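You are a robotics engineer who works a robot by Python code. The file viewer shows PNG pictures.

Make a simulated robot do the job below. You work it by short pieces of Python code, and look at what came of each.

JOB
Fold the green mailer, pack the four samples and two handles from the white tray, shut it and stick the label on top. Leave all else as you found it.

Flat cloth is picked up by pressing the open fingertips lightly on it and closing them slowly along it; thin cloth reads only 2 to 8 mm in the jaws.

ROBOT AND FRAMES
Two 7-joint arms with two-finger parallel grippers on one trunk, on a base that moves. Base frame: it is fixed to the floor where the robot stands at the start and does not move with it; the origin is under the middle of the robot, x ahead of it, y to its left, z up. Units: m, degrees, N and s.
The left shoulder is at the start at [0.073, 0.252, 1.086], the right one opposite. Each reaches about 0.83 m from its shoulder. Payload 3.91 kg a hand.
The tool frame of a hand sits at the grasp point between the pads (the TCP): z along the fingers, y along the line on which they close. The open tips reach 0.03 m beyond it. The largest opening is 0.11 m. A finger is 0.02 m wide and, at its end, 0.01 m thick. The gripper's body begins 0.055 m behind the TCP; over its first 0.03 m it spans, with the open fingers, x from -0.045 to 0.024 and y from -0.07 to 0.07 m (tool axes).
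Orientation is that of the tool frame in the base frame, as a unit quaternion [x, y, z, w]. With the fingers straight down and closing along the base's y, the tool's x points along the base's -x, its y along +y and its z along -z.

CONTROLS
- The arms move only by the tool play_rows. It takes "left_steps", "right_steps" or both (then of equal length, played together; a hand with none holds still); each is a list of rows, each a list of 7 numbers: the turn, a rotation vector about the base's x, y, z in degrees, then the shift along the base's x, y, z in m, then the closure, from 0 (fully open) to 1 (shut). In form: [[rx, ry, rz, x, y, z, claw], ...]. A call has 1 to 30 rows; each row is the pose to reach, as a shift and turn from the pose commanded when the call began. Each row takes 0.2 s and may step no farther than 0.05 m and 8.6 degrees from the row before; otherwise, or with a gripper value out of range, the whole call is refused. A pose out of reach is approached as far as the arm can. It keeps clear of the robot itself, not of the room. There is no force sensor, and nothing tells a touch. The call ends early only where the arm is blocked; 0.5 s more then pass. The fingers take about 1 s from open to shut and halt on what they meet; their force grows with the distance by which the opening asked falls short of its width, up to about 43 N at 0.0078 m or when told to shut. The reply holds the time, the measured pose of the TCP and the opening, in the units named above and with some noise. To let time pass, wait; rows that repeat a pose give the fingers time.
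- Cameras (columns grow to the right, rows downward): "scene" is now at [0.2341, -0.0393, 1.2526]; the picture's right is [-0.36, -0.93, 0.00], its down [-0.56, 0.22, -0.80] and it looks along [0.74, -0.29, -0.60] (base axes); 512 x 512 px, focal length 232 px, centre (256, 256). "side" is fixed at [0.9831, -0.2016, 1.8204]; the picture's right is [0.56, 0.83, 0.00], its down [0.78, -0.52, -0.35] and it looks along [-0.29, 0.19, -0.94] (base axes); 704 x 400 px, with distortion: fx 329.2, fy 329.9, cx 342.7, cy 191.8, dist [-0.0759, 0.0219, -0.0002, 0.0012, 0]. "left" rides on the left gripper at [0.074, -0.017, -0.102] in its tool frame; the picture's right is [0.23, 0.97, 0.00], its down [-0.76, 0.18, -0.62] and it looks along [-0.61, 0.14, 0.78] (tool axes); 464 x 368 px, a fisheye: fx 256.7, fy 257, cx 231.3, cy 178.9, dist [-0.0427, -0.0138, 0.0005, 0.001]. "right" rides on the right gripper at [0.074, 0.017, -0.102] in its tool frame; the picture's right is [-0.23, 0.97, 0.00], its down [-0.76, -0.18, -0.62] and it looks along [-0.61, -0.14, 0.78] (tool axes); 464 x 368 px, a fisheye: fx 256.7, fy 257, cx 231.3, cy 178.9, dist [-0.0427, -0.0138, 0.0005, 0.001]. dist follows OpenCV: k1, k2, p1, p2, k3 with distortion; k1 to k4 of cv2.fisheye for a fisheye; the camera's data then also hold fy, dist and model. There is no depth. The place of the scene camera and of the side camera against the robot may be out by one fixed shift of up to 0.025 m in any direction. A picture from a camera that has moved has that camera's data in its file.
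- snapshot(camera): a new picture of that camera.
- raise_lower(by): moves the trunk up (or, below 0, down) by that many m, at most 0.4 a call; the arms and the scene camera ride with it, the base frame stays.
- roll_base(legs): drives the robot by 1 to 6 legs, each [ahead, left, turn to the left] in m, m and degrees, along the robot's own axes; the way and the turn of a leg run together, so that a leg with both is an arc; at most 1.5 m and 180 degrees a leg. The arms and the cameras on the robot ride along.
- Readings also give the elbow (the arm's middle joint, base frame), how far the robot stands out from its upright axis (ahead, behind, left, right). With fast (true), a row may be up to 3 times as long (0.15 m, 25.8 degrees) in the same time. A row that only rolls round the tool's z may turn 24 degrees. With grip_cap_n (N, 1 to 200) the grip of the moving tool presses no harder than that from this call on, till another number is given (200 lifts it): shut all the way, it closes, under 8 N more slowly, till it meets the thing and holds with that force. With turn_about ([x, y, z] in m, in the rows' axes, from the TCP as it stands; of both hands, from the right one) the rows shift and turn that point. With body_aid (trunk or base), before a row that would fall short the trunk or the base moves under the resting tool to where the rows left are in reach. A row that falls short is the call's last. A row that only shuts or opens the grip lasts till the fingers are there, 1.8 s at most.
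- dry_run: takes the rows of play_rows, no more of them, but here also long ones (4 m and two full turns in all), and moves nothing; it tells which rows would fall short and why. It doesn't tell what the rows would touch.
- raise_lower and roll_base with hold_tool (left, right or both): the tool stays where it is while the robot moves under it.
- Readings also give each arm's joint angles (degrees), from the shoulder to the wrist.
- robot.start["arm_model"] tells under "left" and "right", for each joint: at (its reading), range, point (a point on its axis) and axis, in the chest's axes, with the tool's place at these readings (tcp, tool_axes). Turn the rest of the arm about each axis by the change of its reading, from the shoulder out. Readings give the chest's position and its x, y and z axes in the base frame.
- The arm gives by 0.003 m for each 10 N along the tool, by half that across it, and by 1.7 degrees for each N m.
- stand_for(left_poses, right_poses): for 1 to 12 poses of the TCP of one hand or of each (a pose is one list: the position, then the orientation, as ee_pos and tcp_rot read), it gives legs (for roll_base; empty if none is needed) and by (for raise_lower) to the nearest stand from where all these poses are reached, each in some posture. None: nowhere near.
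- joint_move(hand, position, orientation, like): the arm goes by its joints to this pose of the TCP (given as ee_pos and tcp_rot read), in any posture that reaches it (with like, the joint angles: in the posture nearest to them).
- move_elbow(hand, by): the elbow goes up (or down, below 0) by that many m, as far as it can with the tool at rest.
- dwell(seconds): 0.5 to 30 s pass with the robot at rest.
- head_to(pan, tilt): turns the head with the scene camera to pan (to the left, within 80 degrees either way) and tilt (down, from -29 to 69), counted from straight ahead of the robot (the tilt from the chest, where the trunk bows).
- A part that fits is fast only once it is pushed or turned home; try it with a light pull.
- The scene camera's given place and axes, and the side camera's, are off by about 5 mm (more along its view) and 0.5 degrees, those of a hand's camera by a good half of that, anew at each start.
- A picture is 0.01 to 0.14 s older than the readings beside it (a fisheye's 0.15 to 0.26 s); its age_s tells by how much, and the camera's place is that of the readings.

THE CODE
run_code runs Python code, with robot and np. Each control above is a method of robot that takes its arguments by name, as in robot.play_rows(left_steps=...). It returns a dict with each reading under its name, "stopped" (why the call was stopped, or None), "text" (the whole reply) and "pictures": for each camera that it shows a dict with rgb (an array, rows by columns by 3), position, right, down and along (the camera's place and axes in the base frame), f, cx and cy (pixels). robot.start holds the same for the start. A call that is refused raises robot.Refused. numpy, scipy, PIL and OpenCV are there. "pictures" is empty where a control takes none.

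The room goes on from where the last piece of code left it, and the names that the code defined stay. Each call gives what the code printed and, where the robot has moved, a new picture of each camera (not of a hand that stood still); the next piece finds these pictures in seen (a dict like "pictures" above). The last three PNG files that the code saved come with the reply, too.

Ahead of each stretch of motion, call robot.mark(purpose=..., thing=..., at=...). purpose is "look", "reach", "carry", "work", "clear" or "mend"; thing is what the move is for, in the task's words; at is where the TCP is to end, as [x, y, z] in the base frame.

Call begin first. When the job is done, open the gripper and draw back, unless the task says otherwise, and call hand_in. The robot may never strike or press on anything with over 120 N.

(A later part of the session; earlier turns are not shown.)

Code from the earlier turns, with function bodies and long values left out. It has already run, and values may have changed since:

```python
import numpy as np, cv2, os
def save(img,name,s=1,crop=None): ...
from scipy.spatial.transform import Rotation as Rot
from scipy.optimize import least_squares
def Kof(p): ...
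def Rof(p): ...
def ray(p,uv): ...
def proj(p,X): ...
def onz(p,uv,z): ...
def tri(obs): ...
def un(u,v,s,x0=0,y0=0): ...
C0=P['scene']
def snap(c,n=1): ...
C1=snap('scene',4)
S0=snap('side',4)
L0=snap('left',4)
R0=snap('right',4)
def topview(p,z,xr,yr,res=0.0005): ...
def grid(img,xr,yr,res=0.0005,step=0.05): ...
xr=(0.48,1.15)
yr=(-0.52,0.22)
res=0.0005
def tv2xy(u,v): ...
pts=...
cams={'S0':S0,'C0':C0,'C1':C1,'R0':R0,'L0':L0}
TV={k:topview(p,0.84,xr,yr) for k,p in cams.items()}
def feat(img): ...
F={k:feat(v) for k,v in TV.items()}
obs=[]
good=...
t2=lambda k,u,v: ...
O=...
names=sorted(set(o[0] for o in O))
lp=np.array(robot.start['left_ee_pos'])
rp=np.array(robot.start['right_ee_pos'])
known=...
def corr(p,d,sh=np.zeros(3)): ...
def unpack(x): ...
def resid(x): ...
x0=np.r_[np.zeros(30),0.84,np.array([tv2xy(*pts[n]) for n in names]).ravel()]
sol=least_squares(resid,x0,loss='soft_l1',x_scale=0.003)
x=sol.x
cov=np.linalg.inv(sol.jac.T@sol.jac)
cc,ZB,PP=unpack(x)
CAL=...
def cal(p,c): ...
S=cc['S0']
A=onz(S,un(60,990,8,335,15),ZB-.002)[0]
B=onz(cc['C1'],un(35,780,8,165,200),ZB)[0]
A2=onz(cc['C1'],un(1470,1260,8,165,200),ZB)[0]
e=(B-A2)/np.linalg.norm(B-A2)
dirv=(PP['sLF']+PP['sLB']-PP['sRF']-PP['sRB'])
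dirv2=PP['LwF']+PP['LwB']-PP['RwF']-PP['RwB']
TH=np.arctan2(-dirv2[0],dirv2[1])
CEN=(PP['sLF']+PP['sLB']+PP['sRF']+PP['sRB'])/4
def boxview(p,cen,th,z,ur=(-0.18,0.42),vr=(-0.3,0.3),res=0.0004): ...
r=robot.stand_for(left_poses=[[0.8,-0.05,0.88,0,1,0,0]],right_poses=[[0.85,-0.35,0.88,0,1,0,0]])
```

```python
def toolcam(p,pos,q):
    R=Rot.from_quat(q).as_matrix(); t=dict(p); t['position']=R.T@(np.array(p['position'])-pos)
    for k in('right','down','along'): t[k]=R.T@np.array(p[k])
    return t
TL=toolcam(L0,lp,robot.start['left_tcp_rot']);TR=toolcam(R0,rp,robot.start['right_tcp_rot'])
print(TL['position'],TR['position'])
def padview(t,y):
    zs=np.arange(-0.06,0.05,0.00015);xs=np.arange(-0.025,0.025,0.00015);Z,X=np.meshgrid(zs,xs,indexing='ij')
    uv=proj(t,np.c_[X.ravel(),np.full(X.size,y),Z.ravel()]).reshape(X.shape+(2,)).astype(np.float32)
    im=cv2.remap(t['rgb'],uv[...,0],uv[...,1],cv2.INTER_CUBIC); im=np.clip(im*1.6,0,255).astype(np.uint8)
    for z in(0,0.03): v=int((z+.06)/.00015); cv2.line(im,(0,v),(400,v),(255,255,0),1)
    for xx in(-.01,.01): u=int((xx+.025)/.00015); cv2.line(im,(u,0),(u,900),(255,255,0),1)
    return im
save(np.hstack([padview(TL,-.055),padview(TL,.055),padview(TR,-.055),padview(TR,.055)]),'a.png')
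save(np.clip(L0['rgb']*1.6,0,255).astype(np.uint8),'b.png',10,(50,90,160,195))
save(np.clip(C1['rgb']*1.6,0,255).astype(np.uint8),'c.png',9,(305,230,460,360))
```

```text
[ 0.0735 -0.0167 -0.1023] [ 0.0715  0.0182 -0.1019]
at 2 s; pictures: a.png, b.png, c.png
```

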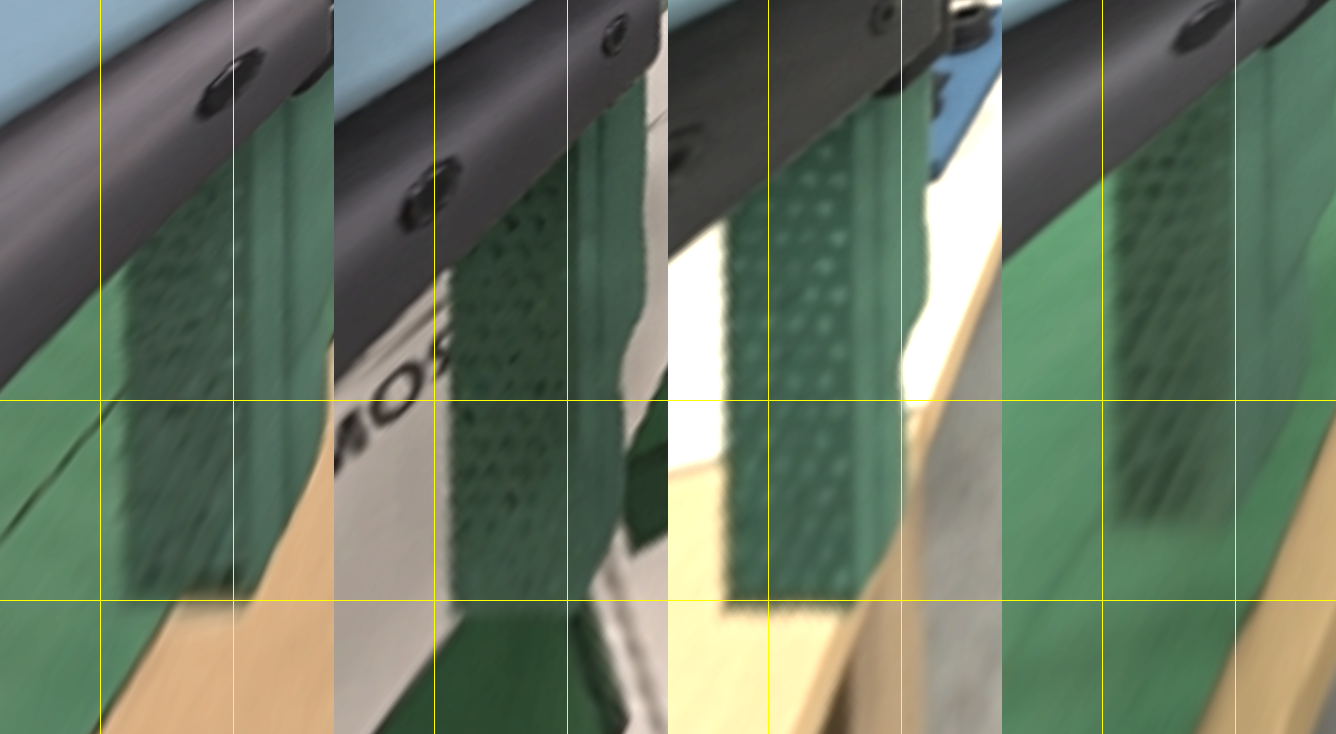

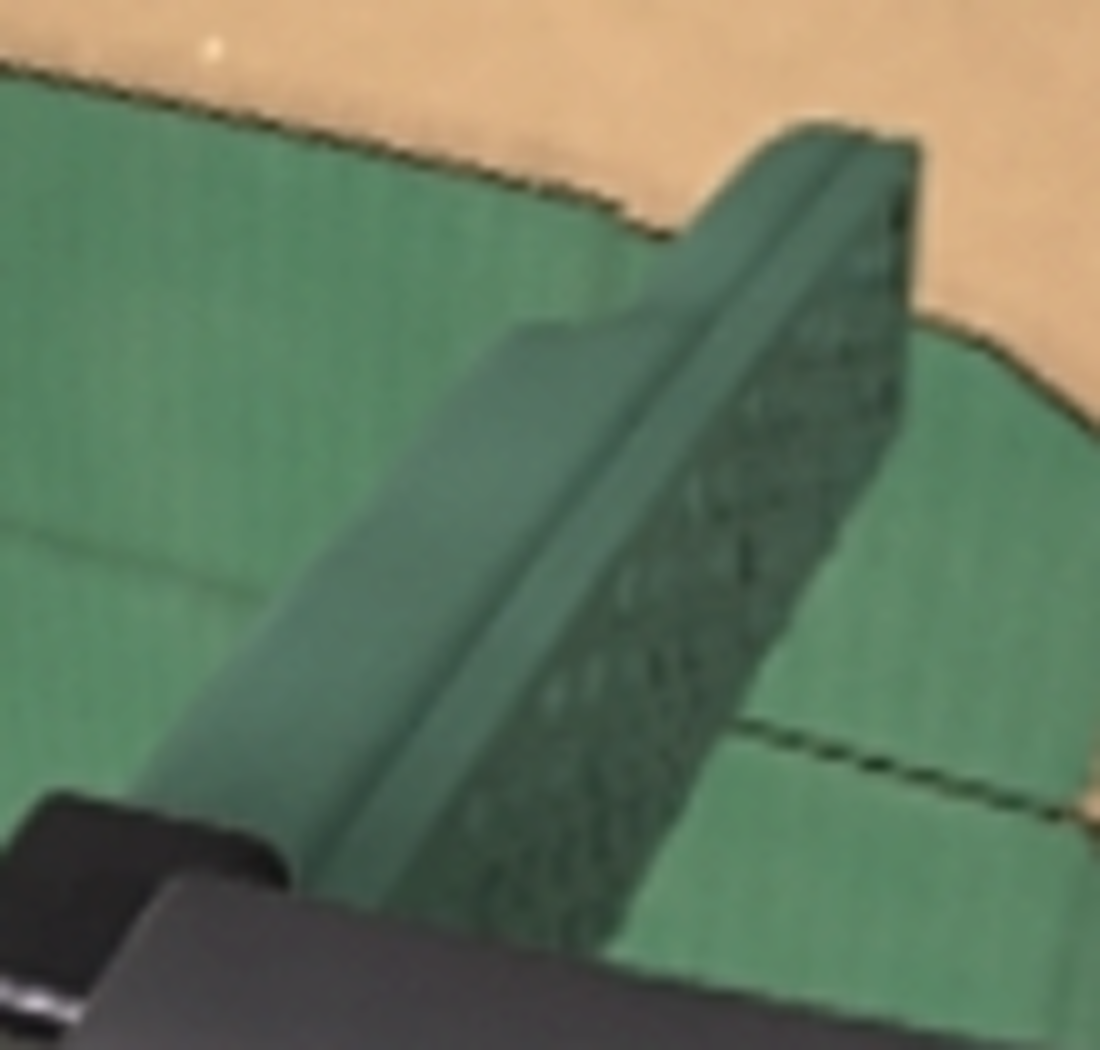

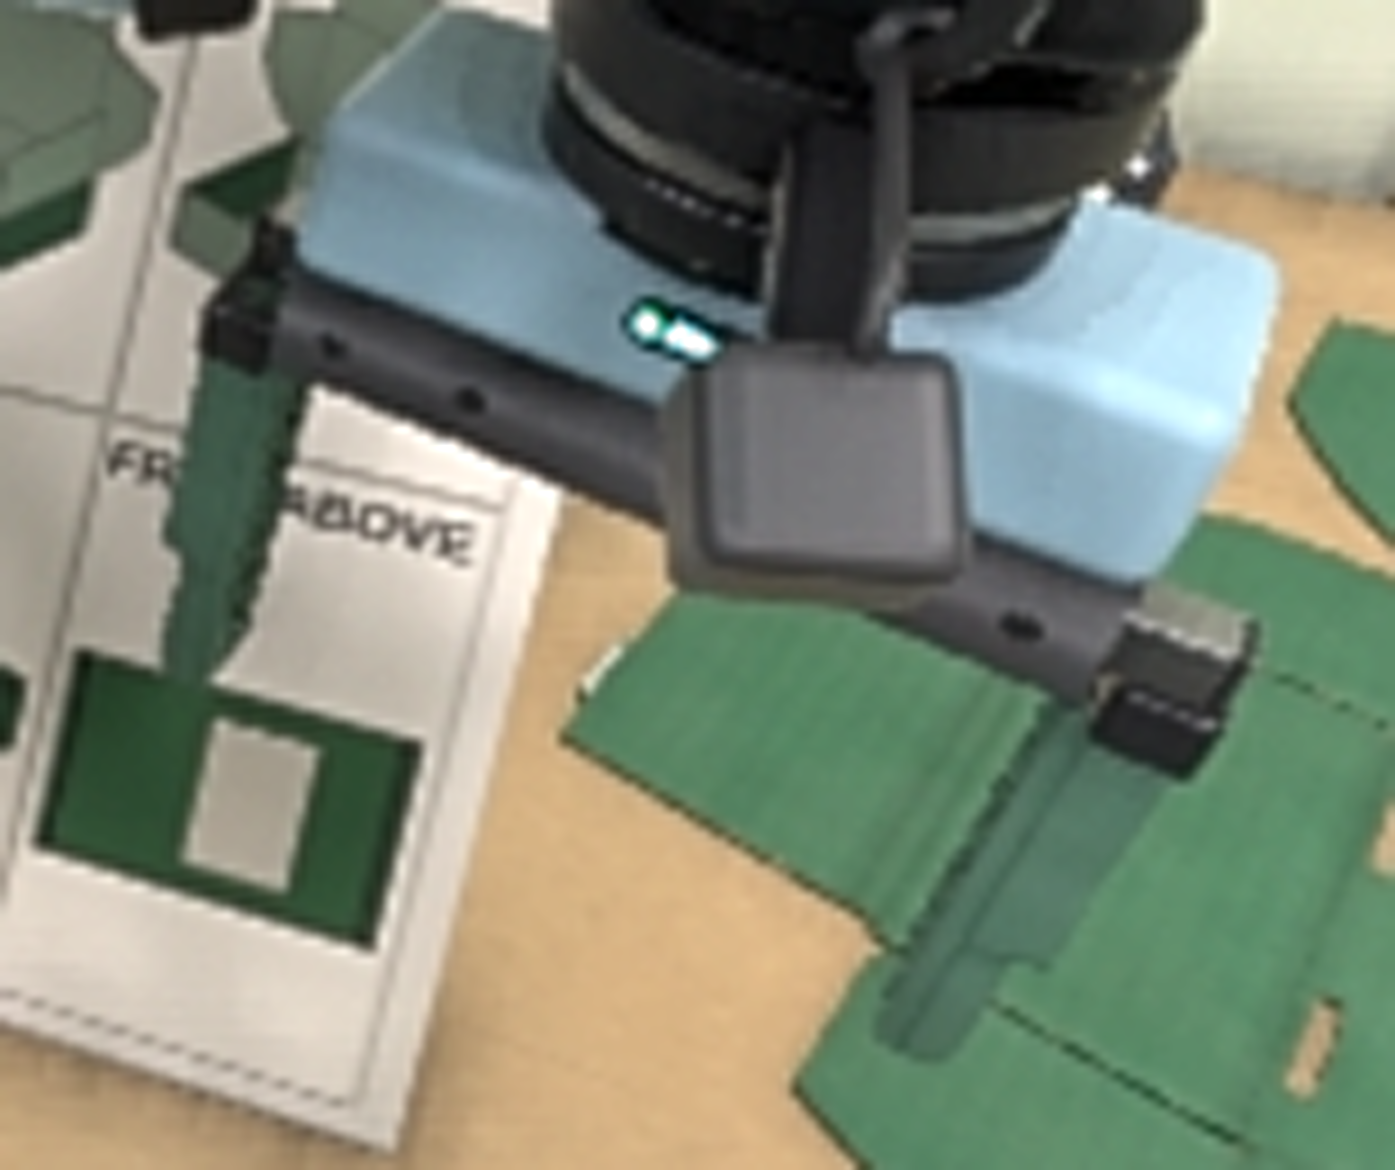

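```python
for i in range(3):
    r=robot.snapshot(camera='right'); print(r['pictures']['right']['position'],r['pictures']['right']['along'],[k for k in r if k not in('pictures',)][:8], r.get('right_ee_pos'))
CAMT={'left':np.array([0.074,-0.017,-0.102]),'right':np.array([0.074,0.017,-0.102])}
def pv(t,y,u,v): return proj(t,[-0.025+u*.00015,y,-0.06+v*.00015])[0]
lp2=L0['position']-Rot.from_quat([0,1,0,0]).apply(CAMT['left']); rp2=R0['position']-Rot.from_quat([0,1,0,0]).apply(CAMT['right'])
print(lp2,rp2)
Rd=Rot.from_quat([0,1,0,0])
known2=[]
for k,t,tp,y,ul,ur_,vt in (('L0',TL,lp2,-.055,125,252,603),('L0',TL,lp2,.055,118,244,612),('R0',TR,rp2,-.055,56,187,610),('R0',TR,rp2,.055,111,238,527)):
    known2+= [(k,pv(t,y,ul,vt),tp+Rd.apply([-.0097,y,.03])),(k,pv(t,y,ur_,vt),tp+Rd.apply([.0097,y,.03]))]
known=[(k,uv,X-(lp if X[1]>0 else rp)+(lp2 if X[1]>0 else rp2)) for k,uv,X in known]
def resid2(x):
    r=list(resid(x[:-3])); cc,z,PP=unpack(x[:-3])
    for k,uv,X in known2: r+=list((proj(cc[k],X+[0,0,x[-1]]+(x[-3:-1][0 if k=='L0' else 1])*np.array([1,0,0]))[0]-uv)/0.7)
    r+=[x[-1]/.0007,x[-2]/.0005,x[-3]/.0005]
    return np.array(r)
sol=least_squares(resid2,np.r_[x,0,0,0],loss='soft_l1',x_scale=0.003);x2=sol.x[:-3]
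print(sol.cost); print(x2[:24].reshape(4,6));print(x2[24:31],sol.x[-3:])
cov=np.linalg.inv(sol.jac.T@sol.jac);print('sd z',np.sqrt(np.diag(cov)[30:33]))
cc,ZB,PP=unpack(x2)
for k,uv,X in known+known2: print(k,proj(cc[k],X)[0]-uv)
CAL={'side':(x2[:6].copy(),x2[24:27].copy()),'scene':(x2[6:12].copy(),x2[27:30].copy()),'right':(x2[12:18].copy(),np.zeros(3)),'left':(x2[18:24].copy(),np.zeros(3))}
dirv2=PP['LwF']+PP['LwB']-PP['RwF']-PP['RwB'];TH=np.arctan2(-dirv2[0],dirv2[1]); CEN=(PP['sLF']+PP['sLB']+PP['sRF']+PP['sRB'])/4; print(CEN,np.degrees(TH),np.linalg.norm(dirv2)/4)
```

```text
[ 0.4017 -0.36    1.1476] [ 0.6058 -0.141  -0.783 ] ['stopped', 'text', 'taken'] None
[ 0.4017 -0.36    1.1476] [ 0.6058 -0.141  -0.783 ] ['stopped', 'text', 'taken'] None
[ 0.4017 -0.36    1.1476] [ 0.6058 -0.141  -0.783 ] ['stopped', 'text', 'taken'] None
[0.4947 0.0948 0.9971] [ 0.4757 -0.377   1.0456]
47.10078815027842
[[-0.0006 -0.0001  0.0009 -0.0011 -0.0005  0.0095]
 [-0.0021 -0.0015  0.0043 -0.0048  0.0031  0.0047]
 [-0.0021 -0.0005 -0.0012  0.0031  0.0039  0.0038]
 [-0.0006  0.0054 -0.0016 -0.0008  0.005  -0.0029]]
[-0.0114 -0.0047  0.002  -0.0115 -0.0047  0.0022  0.8414] [ 0.0002 -0.0001  0.0029]
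sd z [0.0019 0.0017 0.0014]
S0 [-1.9037 -1.9354]
S0 [ 0.2816 -3.0549]
S0 [-0.6185 -2.4261]
S0 [-1.8882 -1.814 ]
C0 [-1.5277 -3.3036]
C0 [-0.5344 -1.8624]
C1 [-2.1904 -2.849 ]
C1 [2.1801 0.254 ]
L0 [ 1.3674 -2.3961]
L0 [ 1.6795 -2.342 ]
L0 [-1.2747 -2.3117]
L0 [-1.0735 -2.7527]
R0 [ 1.1955 -2.5197]
R0 [ 1.2992 -2.8319]
R0 [-1.7704 -2.2299]
R0 [-1.8043 -0.3419]
[ 0.698  -0.1715] -5.787280540200916 0.27468012926829083
at 2 s; pictures: none, as the robot has not moved
```

```python
AM=robot.start['arm_model']
def fk(h,q):
    m=AM[h];T=np.eye(4);P_=[];A_=[]
    for i in range(7):
        a=np.array(m['axis'][i]);a=a/np.linalg.norm(a);p=np.array(m['point'][i])
        P_.append(T[:3,:3]@p+T[:3,3]);A_.append(T[:3,:3]@a)
        th=np.radians(q[i]-m['at'][i]);Kx=np.array([[0,-a[2],a[1]],[a[2],0,-a[0]],[-a[1],a[0],0]])
        R=np.eye(3)+np.sin(th)*Kx+(1-np.cos(th))*Kx@Kx
        E=np.eye(4);E[:3,:3]=R;E[:3,3]=p-R@p;T=T@E
    return T[:3,:3]@m['tcp']+T[:3,3],T[:3,:3]@np.array(m['tool_axes']).T,np.array(P_),np.array(A_)
for h in('left','right'):
    t,R,P_,A_=fk(h,np.zeros(7));print(h,t,R,P_,A_,sep='\n')
robot.mark(purpose="reach",thing="green mailer",at=[0.494,0.094,1.157])
r=robot.raise_lower(by=0.15);print(r['text'])
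```

```text
left
[ 0.0201  0.252  -0.8299]
[[-1.      0.0001  0.0003]
 [ 0.      1.      0.0002]
 [-0.0003  0.0002 -1.    ]]
[[ 0.02    0.182   0.    ]
 [ 0.02    0.252   0.    ]
 [ 0.02    0.252  -0.0999]
 [ 0.05    0.252  -0.3328]
 [ 0.02    0.252  -0.4311]
 [ 0.0201  0.2519 -0.6399]
 [ 0.0201  0.2519 -0.6949]]
[[ 0.     -1.      0.    ]
 [ 1.      0.      0.0001]
 [-0.0001 -0.0001  1.    ]
 [-0.     -1.     -0.0001]
 [-0.0002 -0.0001  1.    ]
 [-0.0001 -1.     -0.0001]
 [-0.0003 -0.0002  1.    ]]
right
[ 0.02   -0.2521 -0.83  ]
[[-1.      0.     -0.0001]
 [ 0.      1.     -0.0001]
 [ 0.0001 -0.     -1.    ]]
[[ 0.02   -0.182   0.    ]
 [ 0.02   -0.252   0.    ]
 [ 0.02   -0.252  -0.0999]
 [ 0.05   -0.2521 -0.3328]
 [ 0.02   -0.252  -0.4311]
 [ 0.02   -0.2521 -0.6401]
 [ 0.02   -0.2521 -0.695 ]]
[[ 0.     -1.      0.    ]
 [-1.      0.     -0.    ]
 [ 0.     -0.     -1.    ]
 [-0.0001 -1.      0.    ]
 [-0.     -0.     -1.    ]
 [-0.0001 -1.      0.0001]
 [-0.0001 -0.0001 -1.    ]]
t: 4.1
left_ee_pos: [0.4964, 0.0955, 1.144]
left_tcp_rot: [0.0, 1.0, 0.0, 0.0]
left_grip_width: 0.1103
left_joint angles: [103.8, 22.0, -79.5, 85.0, -88.0, 102.0, -116.6]
left_elbow: [0.333, 0.3507, 1.269]
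right_ee_pos: [0.4763, -0.3768, 1.1933]
right_tcp_rot: [-0.001, 1.0, 0.0, 0.0]
right_grip_width: 0.11
right_joint angles: [-26.4, 135.2, 32.8, 90.1, 125.3, -78.2, 23.2]
right_elbow: [0.1843, -0.4737, 1.428]
trunk travel left (down, up): [-0.5, 0.014]
robot x, y, heading: [-0.0018, -0.0029, -0.0]
stands out: [0.546, 0.28, 0.421, 0.554]
chest position: [-0.0032, -0.0, 1.2518]
chest axes: [[0.9825, 0.0001, -0.1864], [0.0, 1.0, 0.0001], [0.1864, -0.0001, 0.9825]]
head pan, tilt: [40.1, 34.9]
at 4 s; pictures: scene, right, left, side
```

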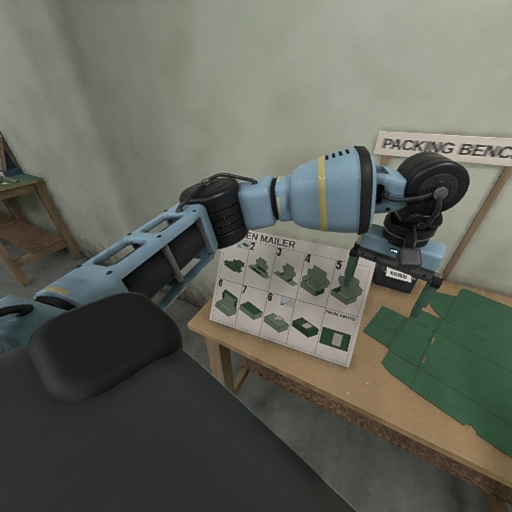

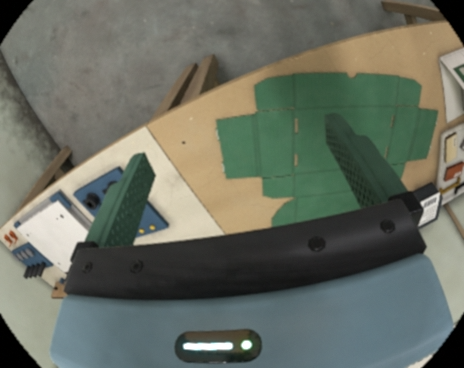

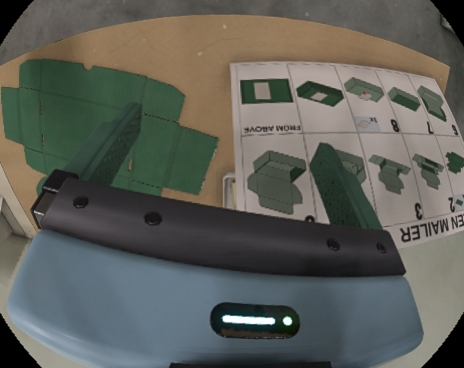

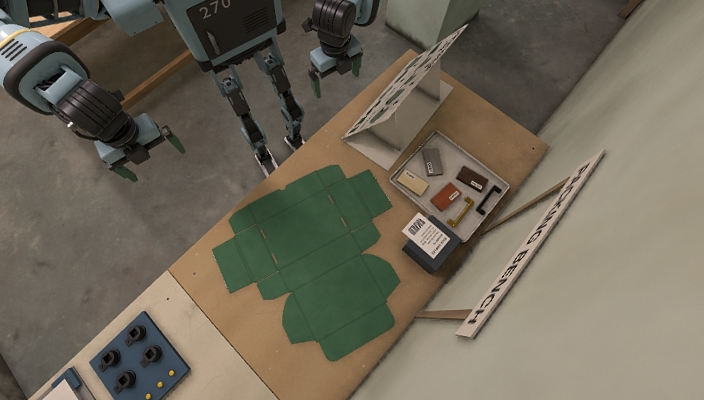

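```python
r_raise=r
C2=snap('scene',3); S1=snap('side',3); L1=snap('left',3); R1=snap('right',3)
print(L1['position']-Rd.apply(CAMT['left']),R1['position']-Rd.apply(CAMT['right']),L1['along'],R1['along'],L1['right'],R1['right'])
save(np.ascontiguousarray(L1['rgb'][::-1,::-1]),'a.png',6,(0,110,245,320))
save(C2['rgb'],'b.png',8,(200,220,385,372))
save(np.hstack([boxview(cal(L1,'left'),CEN,TH,ZB,ur=(-.18,.25),res=.0007),boxview(cal(R1,'right'),CEN,TH,ZB,ur=(-.18,.25),res=.0007)]),'c.png')
```

```text
[0.496  0.0931 1.1441] [ 0.4758 -0.3774  1.1946] [ 0.6053  0.1411 -0.7834] [ 0.6057 -0.1388 -0.7835] [-0.2264  0.9741  0.0005] [0.2271 0.9739 0.003 ]
at 4 s; pictures: a.png, b.png, c.png
```

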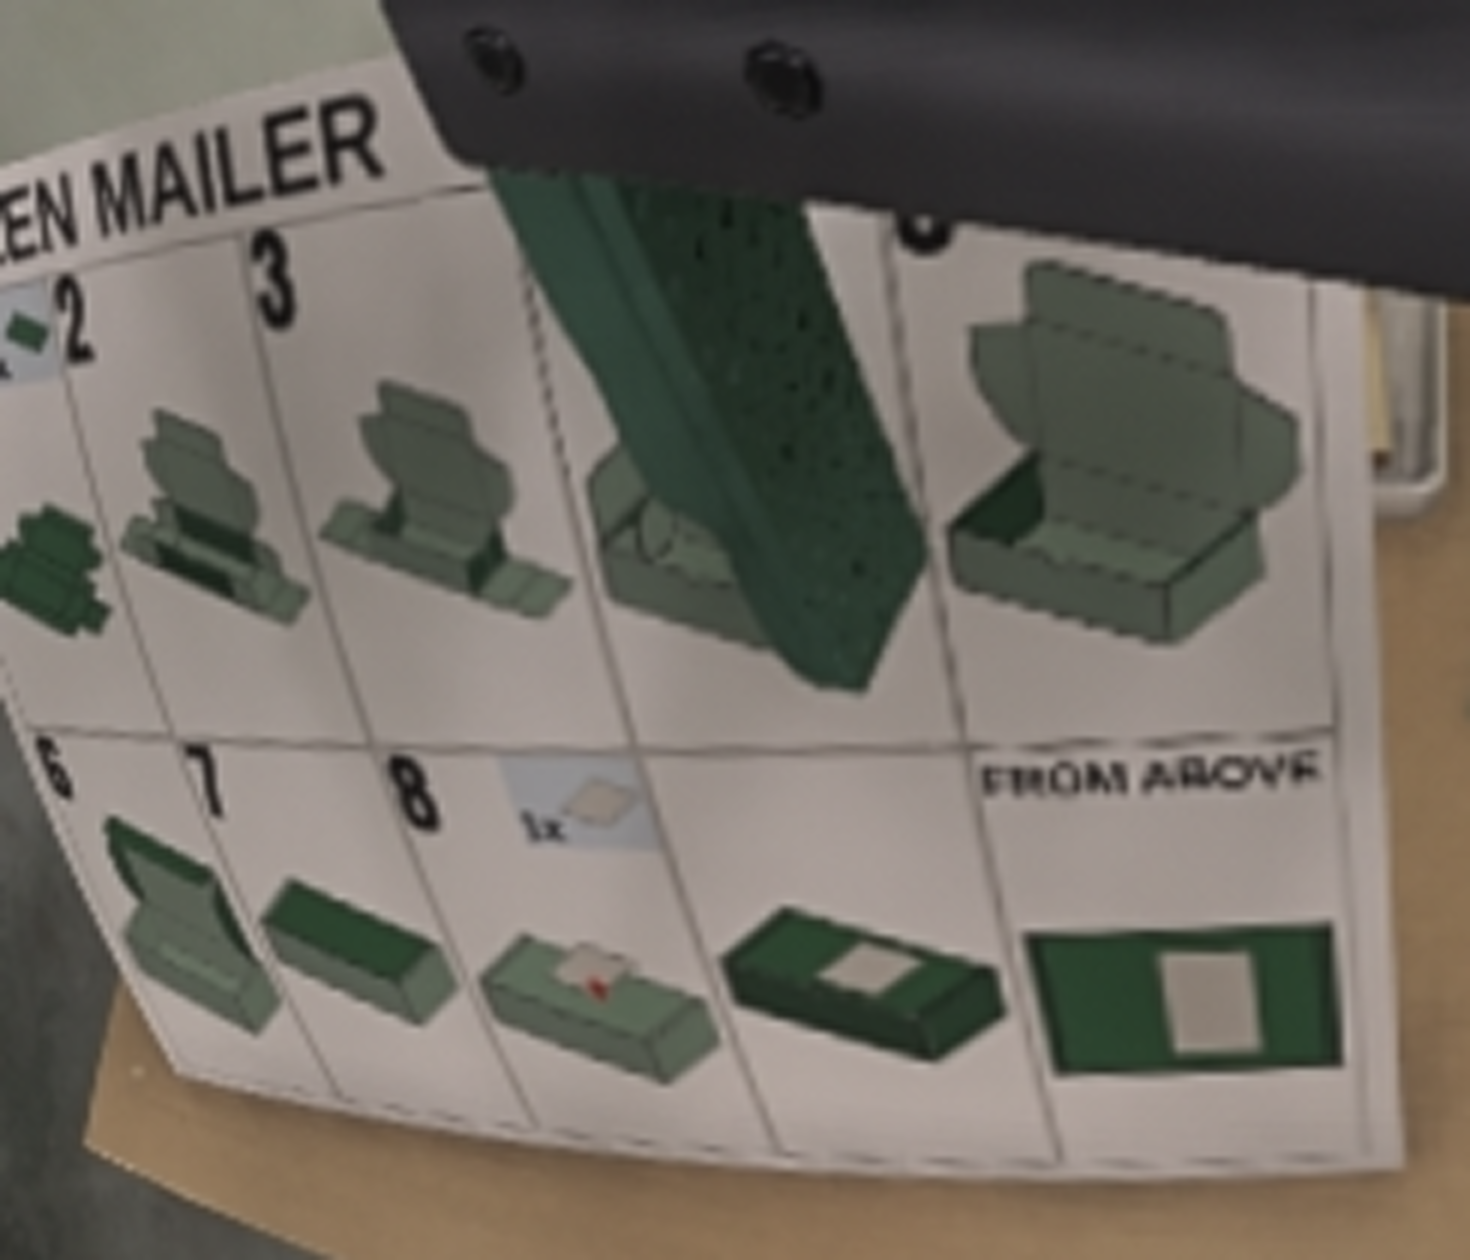

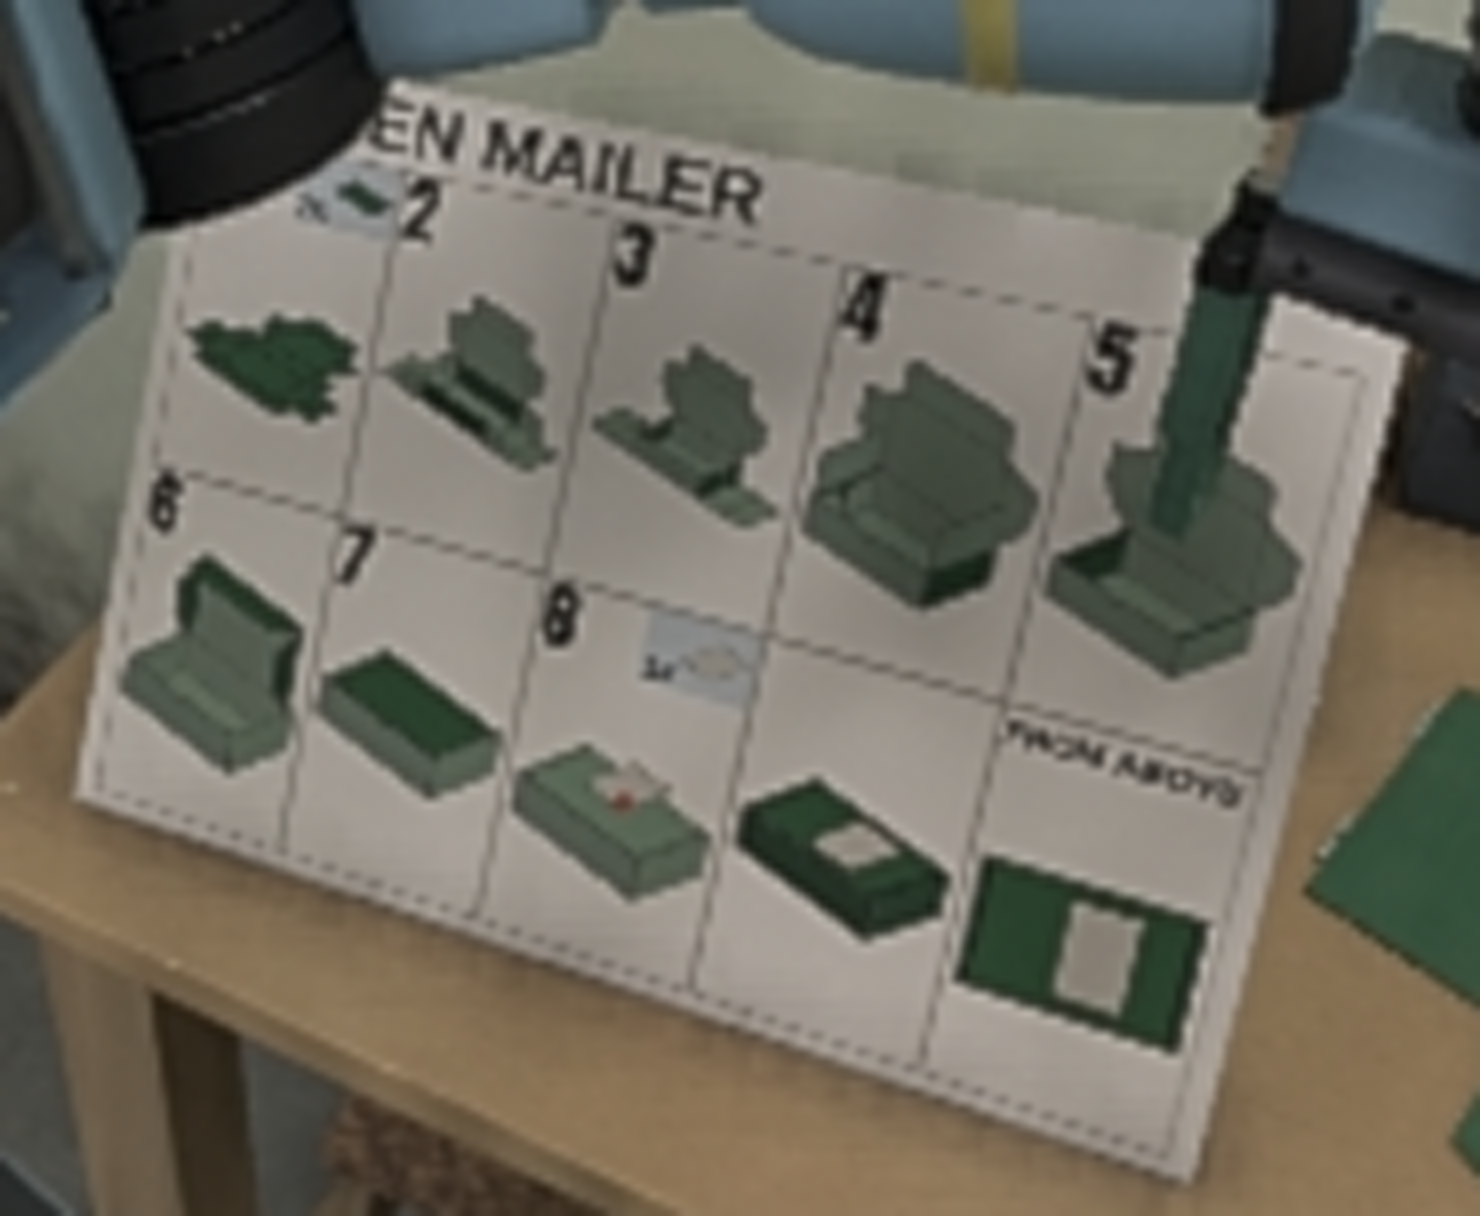

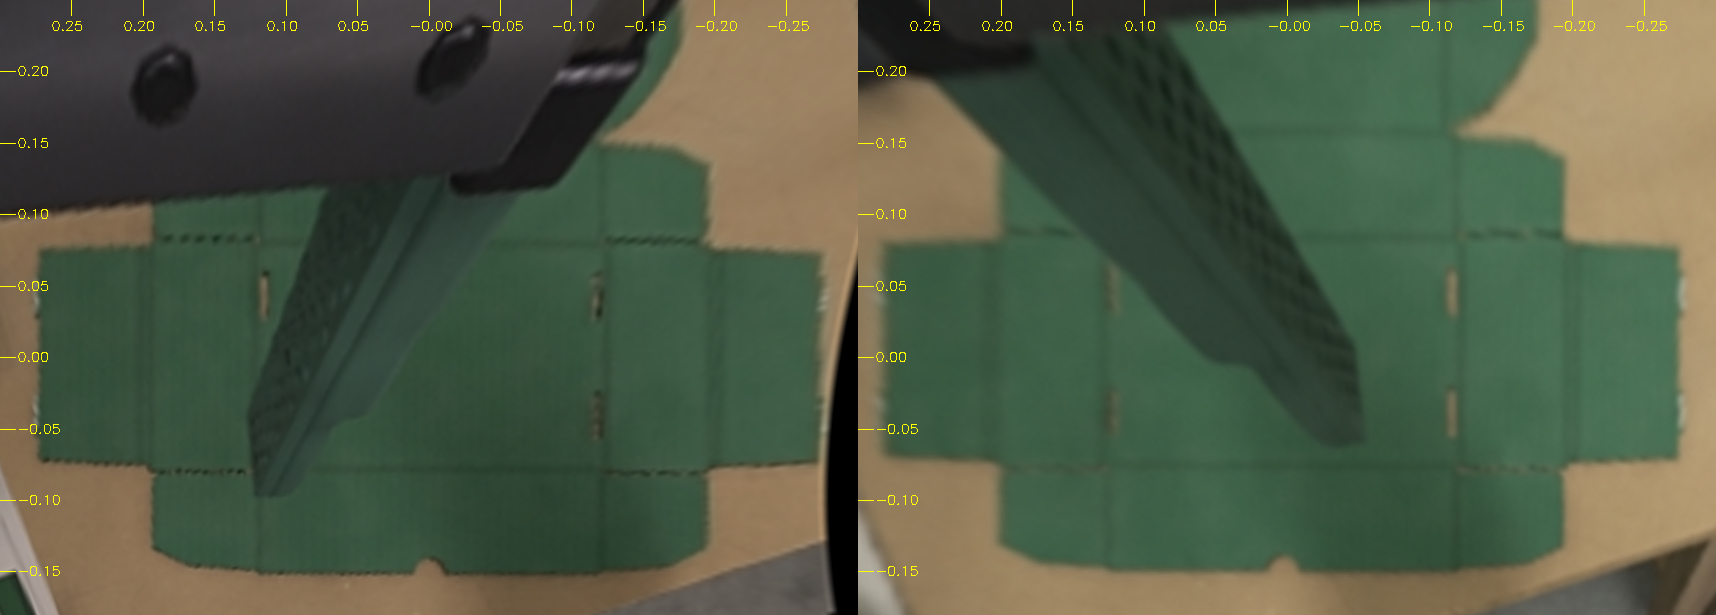

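```python
robot.mark(purpose="reach",thing="green mailer",at=[0.77,-0.16,1.144])
r=robot.roll_base(legs=[[0.28,-0.18,-5.8]]);print(r['text'])
r=robot.head_to(pan=3,tilt=52);print(r['text'])
```

```text
t: 6.8
left_ee_pos: [0.7754, -0.1538, 1.1448]
left_tcp_rot: [0.05, 0.999, 0.0, 0.0]
left_grip_width: 0.1103
left_joint angles: [103.9, 22.1, -79.4, 85.2, -88.0, 102.0, -116.4]
left_elbow: [0.6432, 0.1138, 1.2703]
right_ee_pos: [0.7079, -0.6208, 1.194]
right_tcp_rot: [0.049, 0.999, 0.001, 0.003]
right_grip_width: 0.11
right_joint angles: [-26.2, 135.1, 32.9, 90.2, 125.2, -78.2, 23.2]
right_elbow: [0.4066, -0.6879, 1.4296]
trunk travel left (down, up): [-0.5, 0.014]
robot x, y, heading: [0.2714, -0.1988, -5.6]
stands out: [0.545, 0.28, 0.421, 0.555]
chest position: [0.2698, -0.1984, 1.2509]
chest axes: [[0.9778, -0.0972, -0.1857], [0.099, 0.9951, 0.0004], [0.1847, -0.0188, 0.9826]]
head pan, tilt: [40.1, 34.9]
t: 8.2
left_ee_pos: [0.7753, -0.1534, 1.145]
left_tcp_rot: [0.05, 0.999, 0.0, 0.001]
left_grip_width: 0.1103
left_joint angles: [103.9, 22.1, -79.4, 85.2, -88.0, 102.0, -116.5]
left_elbow: [0.6432, 0.1138, 1.2703]
right_ee_pos: [0.7078, -0.6205, 1.1945]
right_tcp_rot: [0.049, 0.999, 0.001, 0.003]
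right_grip_width: 0.11
right_joint angles: [-26.2, 135.1, 32.9, 90.2, 125.2, -78.2, 23.2]
right_elbow: [0.4066, -0.6879, 1.4296]
trunk travel left (down, up): [-0.5, 0.014]
robot x, y, heading: [0.2716, -0.1989, -5.6]
stands out: [0.544, 0.28, 0.421, 0.555]
chest position: [0.2695, -0.198, 1.2509]
chest axes: [[0.9779, -0.0972, -0.1851], [0.0989, 0.9951, 0.0], [0.1842, -0.0183, 0.9827]]
head pan, tilt: [3.0, 52.0]
at 8 s; pictures: scene, right, left, side
```

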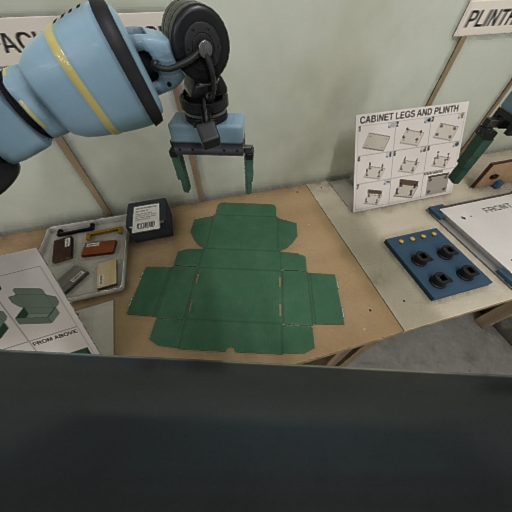

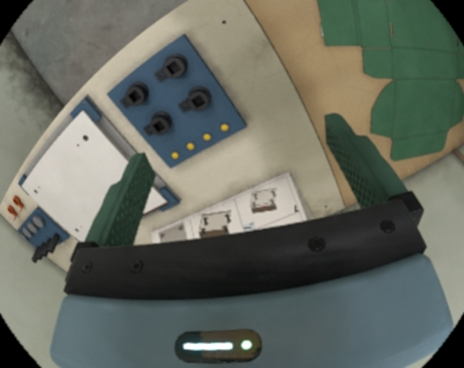

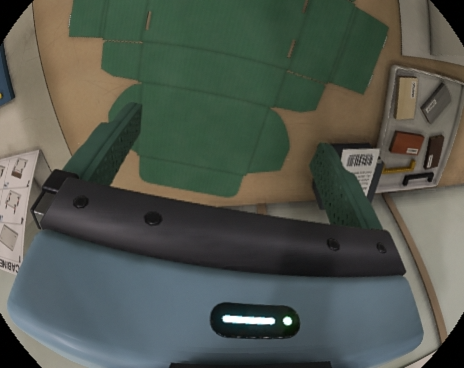

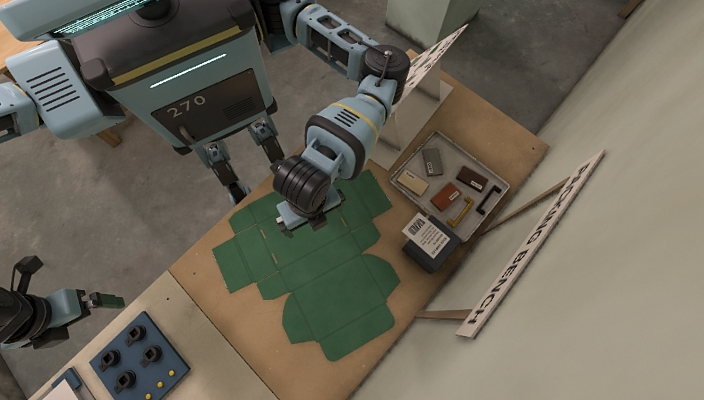

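```python
r_last=r
C3=snap('scene',3); S3=snap('side',3); L3=snap('left',3); R3=snap('right',3)
views={'S0':(S0,'side'),'C0':(C0,'scene'),'C1':(C1,'scene'),'C2':(C2,'scene'),'C3':(C3,'scene'),'L0':(L0,'left'),'L1':(L1,'left'),'L3':(L3,'left'),'R0':(R0,'right'),'R1':(R1,'right'),'R3':(R3,'right')}
def b2w(p,cen=None,th=None,z=None):
    cen=CEN if cen is None else cen; th=TH if th is None else th; z=ZT if z is None else z
    p=np.array(p,float); c,s=np.cos(th),np.sin(th)
    return np.stack([cen[0]+c*p[...,0]-s*p[...,1],cen[1]+s*p[...,0]+c*p[...,1],z+p[...,2]],-1)
ZT=ZB-0.003
fp=[(-.151,0),(-.151,.1195)]
half=[(-.133,.1945),(-.145,.17),(-.073,.274),(.073,.274),(-.079,.197),(.079,.197),(.132,.1945),(.146,.17),(.276,.176),(.36,.102),(.304,.112),(.152,.125),(-.041,.116),(.041,.116)]
fp=[(-.146,0)]+half+[(u,-v) for u,v in half]
def patch(p,u,v,h):
    g=np.arange(-h,h+1)*0.0005;U,V=np.meshgrid(u+g,v+g,indexing='ij')
    uv=proj(p,b2w(np.c_[U.ravel(),V.ravel(),np.full(U.size,.003)])).reshape(U.shape+(2,)).astype(np.float32)
    H,W=p['rgb'].shape[:2]; ok=uv.min()>2 and uv[...,0].max()<W-2 and uv[...,1].max()<H-2
    return feat(cv2.remap(p['rgb'],uv[...,0],uv[...,1],cv2.INTER_CUBIC)),ok
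OB=[]
for i,(u,v) in enumerate(fp):
    h=45 if abs(v)==.116 else 26
    T,_=patch(cal(C3,'scene') if False else cal(S0,'side'),u,v,h); s=''
    for k,(p,c) in views.items():
        q=cal(p,c); W,ok=patch(q,u,v,h+22)
        if not ok: continue
        m=cv2.matchTemplate(W,T,cv2.TM_CCOEFF_NORMED);_,mx,_,loc=cv2.minMaxLoc(m)
        du,dv=(loc[1]-22)*.0005,(loc[0]-22)*.0005
        Wm=W[loc[1]:loc[1]+2*h+1,loc[0]:loc[0]+2*h+1]
        if mx>0.96 and max(abs(du),abs(dv))<.0095 and 0.5<Wm.std()/T.std()<1.6:
            OB.append((i,k,proj(q,b2w([u+du,v+dv,.003]))[0])); s+=' %s(%.0f,%.0f)'%(k,du*1e3,dv*1e3)
    print(i,u,v,s)
```

```text
0 -0.146 0  S0(0,0) C0(0,0) C2(0,0) C3(-1,0) L0(-0,1) L1(1,0) R0(0,0) R1(4,2)
1 -0.133 0.1945  S0(0,0) C0(0,0) C1(0,0) C2(0,-0) C3(0,1) L0(0,0) L1(2,-2) R1(5,6)
2 -0.145 0.17  S0(0,0) C0(0,0) C1(0,0) C2(0,-0) C3(-1,0) L0(1,4) L1(1,-2) R1(4,2)
3 -0.073 0.274  S0(0,0) C0(0,-0) C1(0,0) C2(-0,-1) C3(-1,0) L0(0,-1) L1(2,-2) L3(-0,1) R1(5,6)
4 0.073 0.274  S0(0,0) C2(0,-2) C3(-1,-0) L1(2,-2) L3(0,1) R0(1,1) R1(6,7)
5 -0.079 0.197  S0(0,0) C0(0,1) C1(0,0) C2(0,0) C3(-1,0) L0(0,0) L1(2,-2) R1(4,5)
6 0.079 0.197  S0(0,0) C0(0,0) C2(-1,0) C3(-2,0) L1(1,-2) L3(-0,2) R0(-0,-0) R1(5,4)
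7 0.132 0.1945  S0(0,0) C0(2,-1) C3(-1,-0) L3(0,0) R0(0,0)
8 0.146 0.17  S0(0,0) C0(1,-1) C1(2,-2) C2(1,-9) C3(-2,0) L3(0,0)
9 0.276 0.176  S0(0,0) C0(0,-2) C1(1,-1) C3(-2,-2) L3(-0,0)
10 0.36 0.102  S0(0,0) C0(-1,-2) C1(-2,0) C2(-4,-1) C3(-3,-1) L3(-2,1) R3(-0,0)
11 0.304 0.112  S0(0,0) C0(-1,-0) C1(-1,0) C2(-4,0) C3(-2,-1) L3(0,0) R3(1,0)
12 0.152 0.125  S0(0,0) C3(-2,1) L3(0,0) R3(0,1)
13 -0.041 0.116  S0(0,0) C0(0,0) C2(0,-0) C3(0,0)
14 0.041 0.116  S0(0,0) C0(0,-0) C1(0,0) C2(-0,-0) C3(-2,0) L3(-0,0)
15 -0.133 -0.1945  S0(0,0) C0(0,0) C3(-2,0) L1(2,0) R0(0,0) R1(3,2)
16 -0.145 -0.17  S0(0,0) C0(-0,1) C3(-2,0) L1(0,5) R0(0,0) R1(2,3)
17 -0.073 -0.274  S0(0,0) C0(-0,0) C3(-2,0) R0(-0,0) R1(4,1)
18 0.073 -0.274  S0(0,0) C0(0,0) C3(-2,1) L3(0,2) R0(0,0) R1(3,1) R3(0,1)
19 -0.079 -0.197  S0(0,0) C0(0,-2) C3(-2,0) L1(0,-0) R0(0,-0) R1(3,2)
20 0.079 -0.197  S0(0,0) C0(-0,0) C3(-2,0) L1(-0,1) L3(0,2) R3(0,1)
21 0.132 -0.1945  S0(0,0) C0(-0,0) C3(-2,0) L1(0,0) L3(0,2) R1(5,2) R3(0,0)
22 0.146 -0.17  S0(0,0) C0(0,0) C3(-2,-0) L1(-0,-1) L3(0,2) R1(5,1) R3(0,1)
23 0.276 -0.176  S0(0,0) C0(-0,2) C3(-2,1) L0(1,1) R3(-1,2)
24 0.36 -0.102  S0(0,0) C0(-2,1) C3(-3,2) L3(-1,2) R3(-1,2)
25 0.304 -0.112  S0(0,0) C0(-0,2) C3(-3,1) L3(-1,2) R3(0,2)
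26 0.152 -0.125  S0(0,0) C3(-2,-0) L1(-0,-0) L3(0,2) R1(6,1) R3(0,1)
27 -0.041 -0.116  S0(0,0) C0(1,0) C3(-2,0) R0(0,-0) R1(2,2)
28 0.041 -0.116  S0(0,0) C0(0,0) C3(-2,0) R0(0,0) R1(4,2) R3(0,1)
at 8 s; pictures: none, as the robot has not moved
```

```python
vk=list(views); cn=['side','scene','left','right']
def unp(x):
    mount={c:x[6*i:6*i+6] for i,c in enumerate(cn)}; sh={'side':x[24:27],'scene':x[27:30],'left':np.zeros(3),'right':np.zeros(3)}
    nz=x[31:31+6*len(vk)].reshape(-1,6); cs={}
    for j,k in enumerate(vk):
        p,c=views[k]; cs[k]=corr(p,mount[c]+nz[j],sh[c])
    return mount,sh,nz,cs,x[30],x[31+6*len(vk):].reshape(-1,2)
byv={k:(np.array([o[0] for o in OB if o[1]==k]),np.array([o[2] for o in OB if o[1]==k])) for k in vk}
def rs(x,usepads=1):
    mount,sh,nz,cs,z,PT=unp(x);r=[]
    for k,(ii,uv) in byv.items():
        if len(ii):
            e=((proj(cs[k],np.c_[PT[ii],np.full(len(ii),z)])-uv)/0.4).ravel(); r.append(e/(1+(e/2)**2)**.25)
    for k,uv,X in known: r.append((proj(cs[k],X)[0]-uv)/2.5)
    for k,uv,X in known2: r.append(usepads*(proj(corr(views[k][0],mount[views[k][1]]),X)[0]-uv)/1.5)
    s=np.array([.004,.004,.007,.006,.006,.006])
    r+=[x[:6]/s,x[6:12]/s,x[12:18]/s/.55,x[18:24]/s/.55,x[24:27]/.014,(x[27:30]-x[24:27])/.003,(nz/np.array([.0008]*3+[.002]*3)).ravel()]
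    return np.concatenate(r)
x0=np.r_[x2[:12],x2[18:24],x2[12:18],x2[24:31],np.zeros(6*len(vk)),b2w([[u,v,0] for u,v in fp])[:,:2].ravel()]
for up in (0,1):
    sol=least_squares(rs,x0,x_scale=.003,args=(up,),max_nfev=15);mount,sh,nz,cs,z,PT=unp(sol.x)
    print(sol.cost,len(sol.fun),'z',z,np.sqrt(np.linalg.inv(sol.jac.T@sol.jac)[30,30]));print(mount,sh)
    n=len(half);Lp=PT[1:1+n];Rp=PT[1+n:];d=(Lp-Rp).sum(0);th=np.arctan2(-d[0],d[1]);cen=PT[[3,4,13,14,3+n,4+n,13+n,14+n]].mean(0)
    print(cen,np.degrees(th),np.linalg.norm(Lp-Rp,axis=1)/2)
    print([(k,(proj(corr(views[k][0],mount[views[k][1]]),X)[0]-uv).round(1)) for k,uv,X in known2])
print(nz)
CAL={c:(mount[c].copy(),sh[c].copy()) for c in cn};ZB=z;ZT=z-.003;CEN=cen;TH=th
save(boxview(cal(L3,'left'),CEN,TH,ZB),'a.png');save(boxview(cal(C3,'scene'),CEN,TH,ZB),'b.png')
```

```text
62.21231850440749 492 z 0.8433882196589542 0.0019719065736693974
{'side': array([-0.0007,  0.0002,  0.0026,  0.002 , -0.0017,  0.0087]), 'scene': array([-0.0027, -0.0024,  0.0025, -0.0039,  0.0035,  0.0032]), 'left': array([ 0.0009,  0.0049, -0.0032,  0.0005,  0.0023, -0.0042]), 'right': array([ 0.0001, -0.0014, -0.0029,  0.003 ,  0.0008,  0.001 ])} {'side': array([-0.0107, -0.0047, -0.0003]), 'scene': array([-0.0109, -0.0047,  0.0002]), 'left': array([0., 0., 0.]), 'right': array([0., 0., 0.])}
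[ 0.6964 -0.1711] -5.772623476822373 [0.1937 0.1689 0.2727 0.2725 0.1965 0.1961 0.1934 0.1688 0.1742 0.1011 0.1111 0.1243 0.1155 0.1153]
[('L0', array([ 0.6, -1. ])), ('L0', array([ 0.8, -0.6])), ('L0', array([-3.4, -1.2])), ('L0', array([-3.3, -1.5])), ('R0', array([-0.4, -1.3])), ('R0', array([-0.2, -1.3])), ('R0', array([-5. , -0.3])), ('R0', array([-5.2,  1.8]))]
65.86996126496193 492 z 0.8399822258315278 0.0011715022604427809
{'side': array([-0.0006,  0.0004,  0.0022,  0.0014, -0.0016,  0.009 ]), 'scene': array([-0.0026, -0.0026,  0.0028, -0.0042,  0.0038,  0.0035]), 'left': array([ 0.    ,  0.0038, -0.    ,  0.0006,  0.0017, -0.004 ]), 'right': array([-0.0014, -0.002 ,  0.0007,  0.0034,  0.0011,  0.0015])} {'side': array([-0.0099, -0.0056, -0.0028]), 'scene': array([-0.0102, -0.0055, -0.0024]), 'left': array([0., 0., 0.]), 'right': array([0., 0., 0.])}
[ 0.6978 -0.1723] -5.797018259142291 [0.194  0.1692 0.273  0.2728 0.1968 0.1964 0.1936 0.169  0.1744 0.1012 0.1113 0.1244 0.1157 0.1155]
[('L0', array([ 0.3, -0.2])), ('L0', array([ 0.5, -0.3])), ('L0', array([-0.6,  0.2])), ('L0', array([-0.2, -0.4])), ('R0', array([ 0.2, -0.4])), ('R0', array([ 0.1, -0.9])), ('R0', array([-0.8, -0.1])), ('R0', array([-0.7,  1.5]))]
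[[-0.      0.      0.      0.0002 -0.0002  0.001 ]
 [ 0.0001 -0.0001 -0.     -0.      0.0003  0.0002]
 [ 0.0001  0.      0.0001 -0.0008  0.0003  0.0006]
 [-0.0003  0.     -0.0002 -0.0001 -0.0003 -0.0001]
 [-0.0001 -0.0001  0.0001  0.0004  0.0002 -0.0003]
 [-0.0008  0.0006 -0.     -0.0002  0.     -0.0001]
 [ 0.001   0.0003 -0.0002  0.0004  0.0016 -0.001 ]
 [-0.0002  0.      0.     -0.0002 -0.001  -0.0006]
 [ 0.0003  0.0004 -0.0003 -0.0008  0.0006  0.0015]
 [-0.0001 -0.0008  0.0002  0.0023 -0.0007 -0.0017]
 [ 0.0001  0.0002 -0.0002 -0.0002  0.0011  0.0005]]
at 8 s; pictures: a.png, b.png
```

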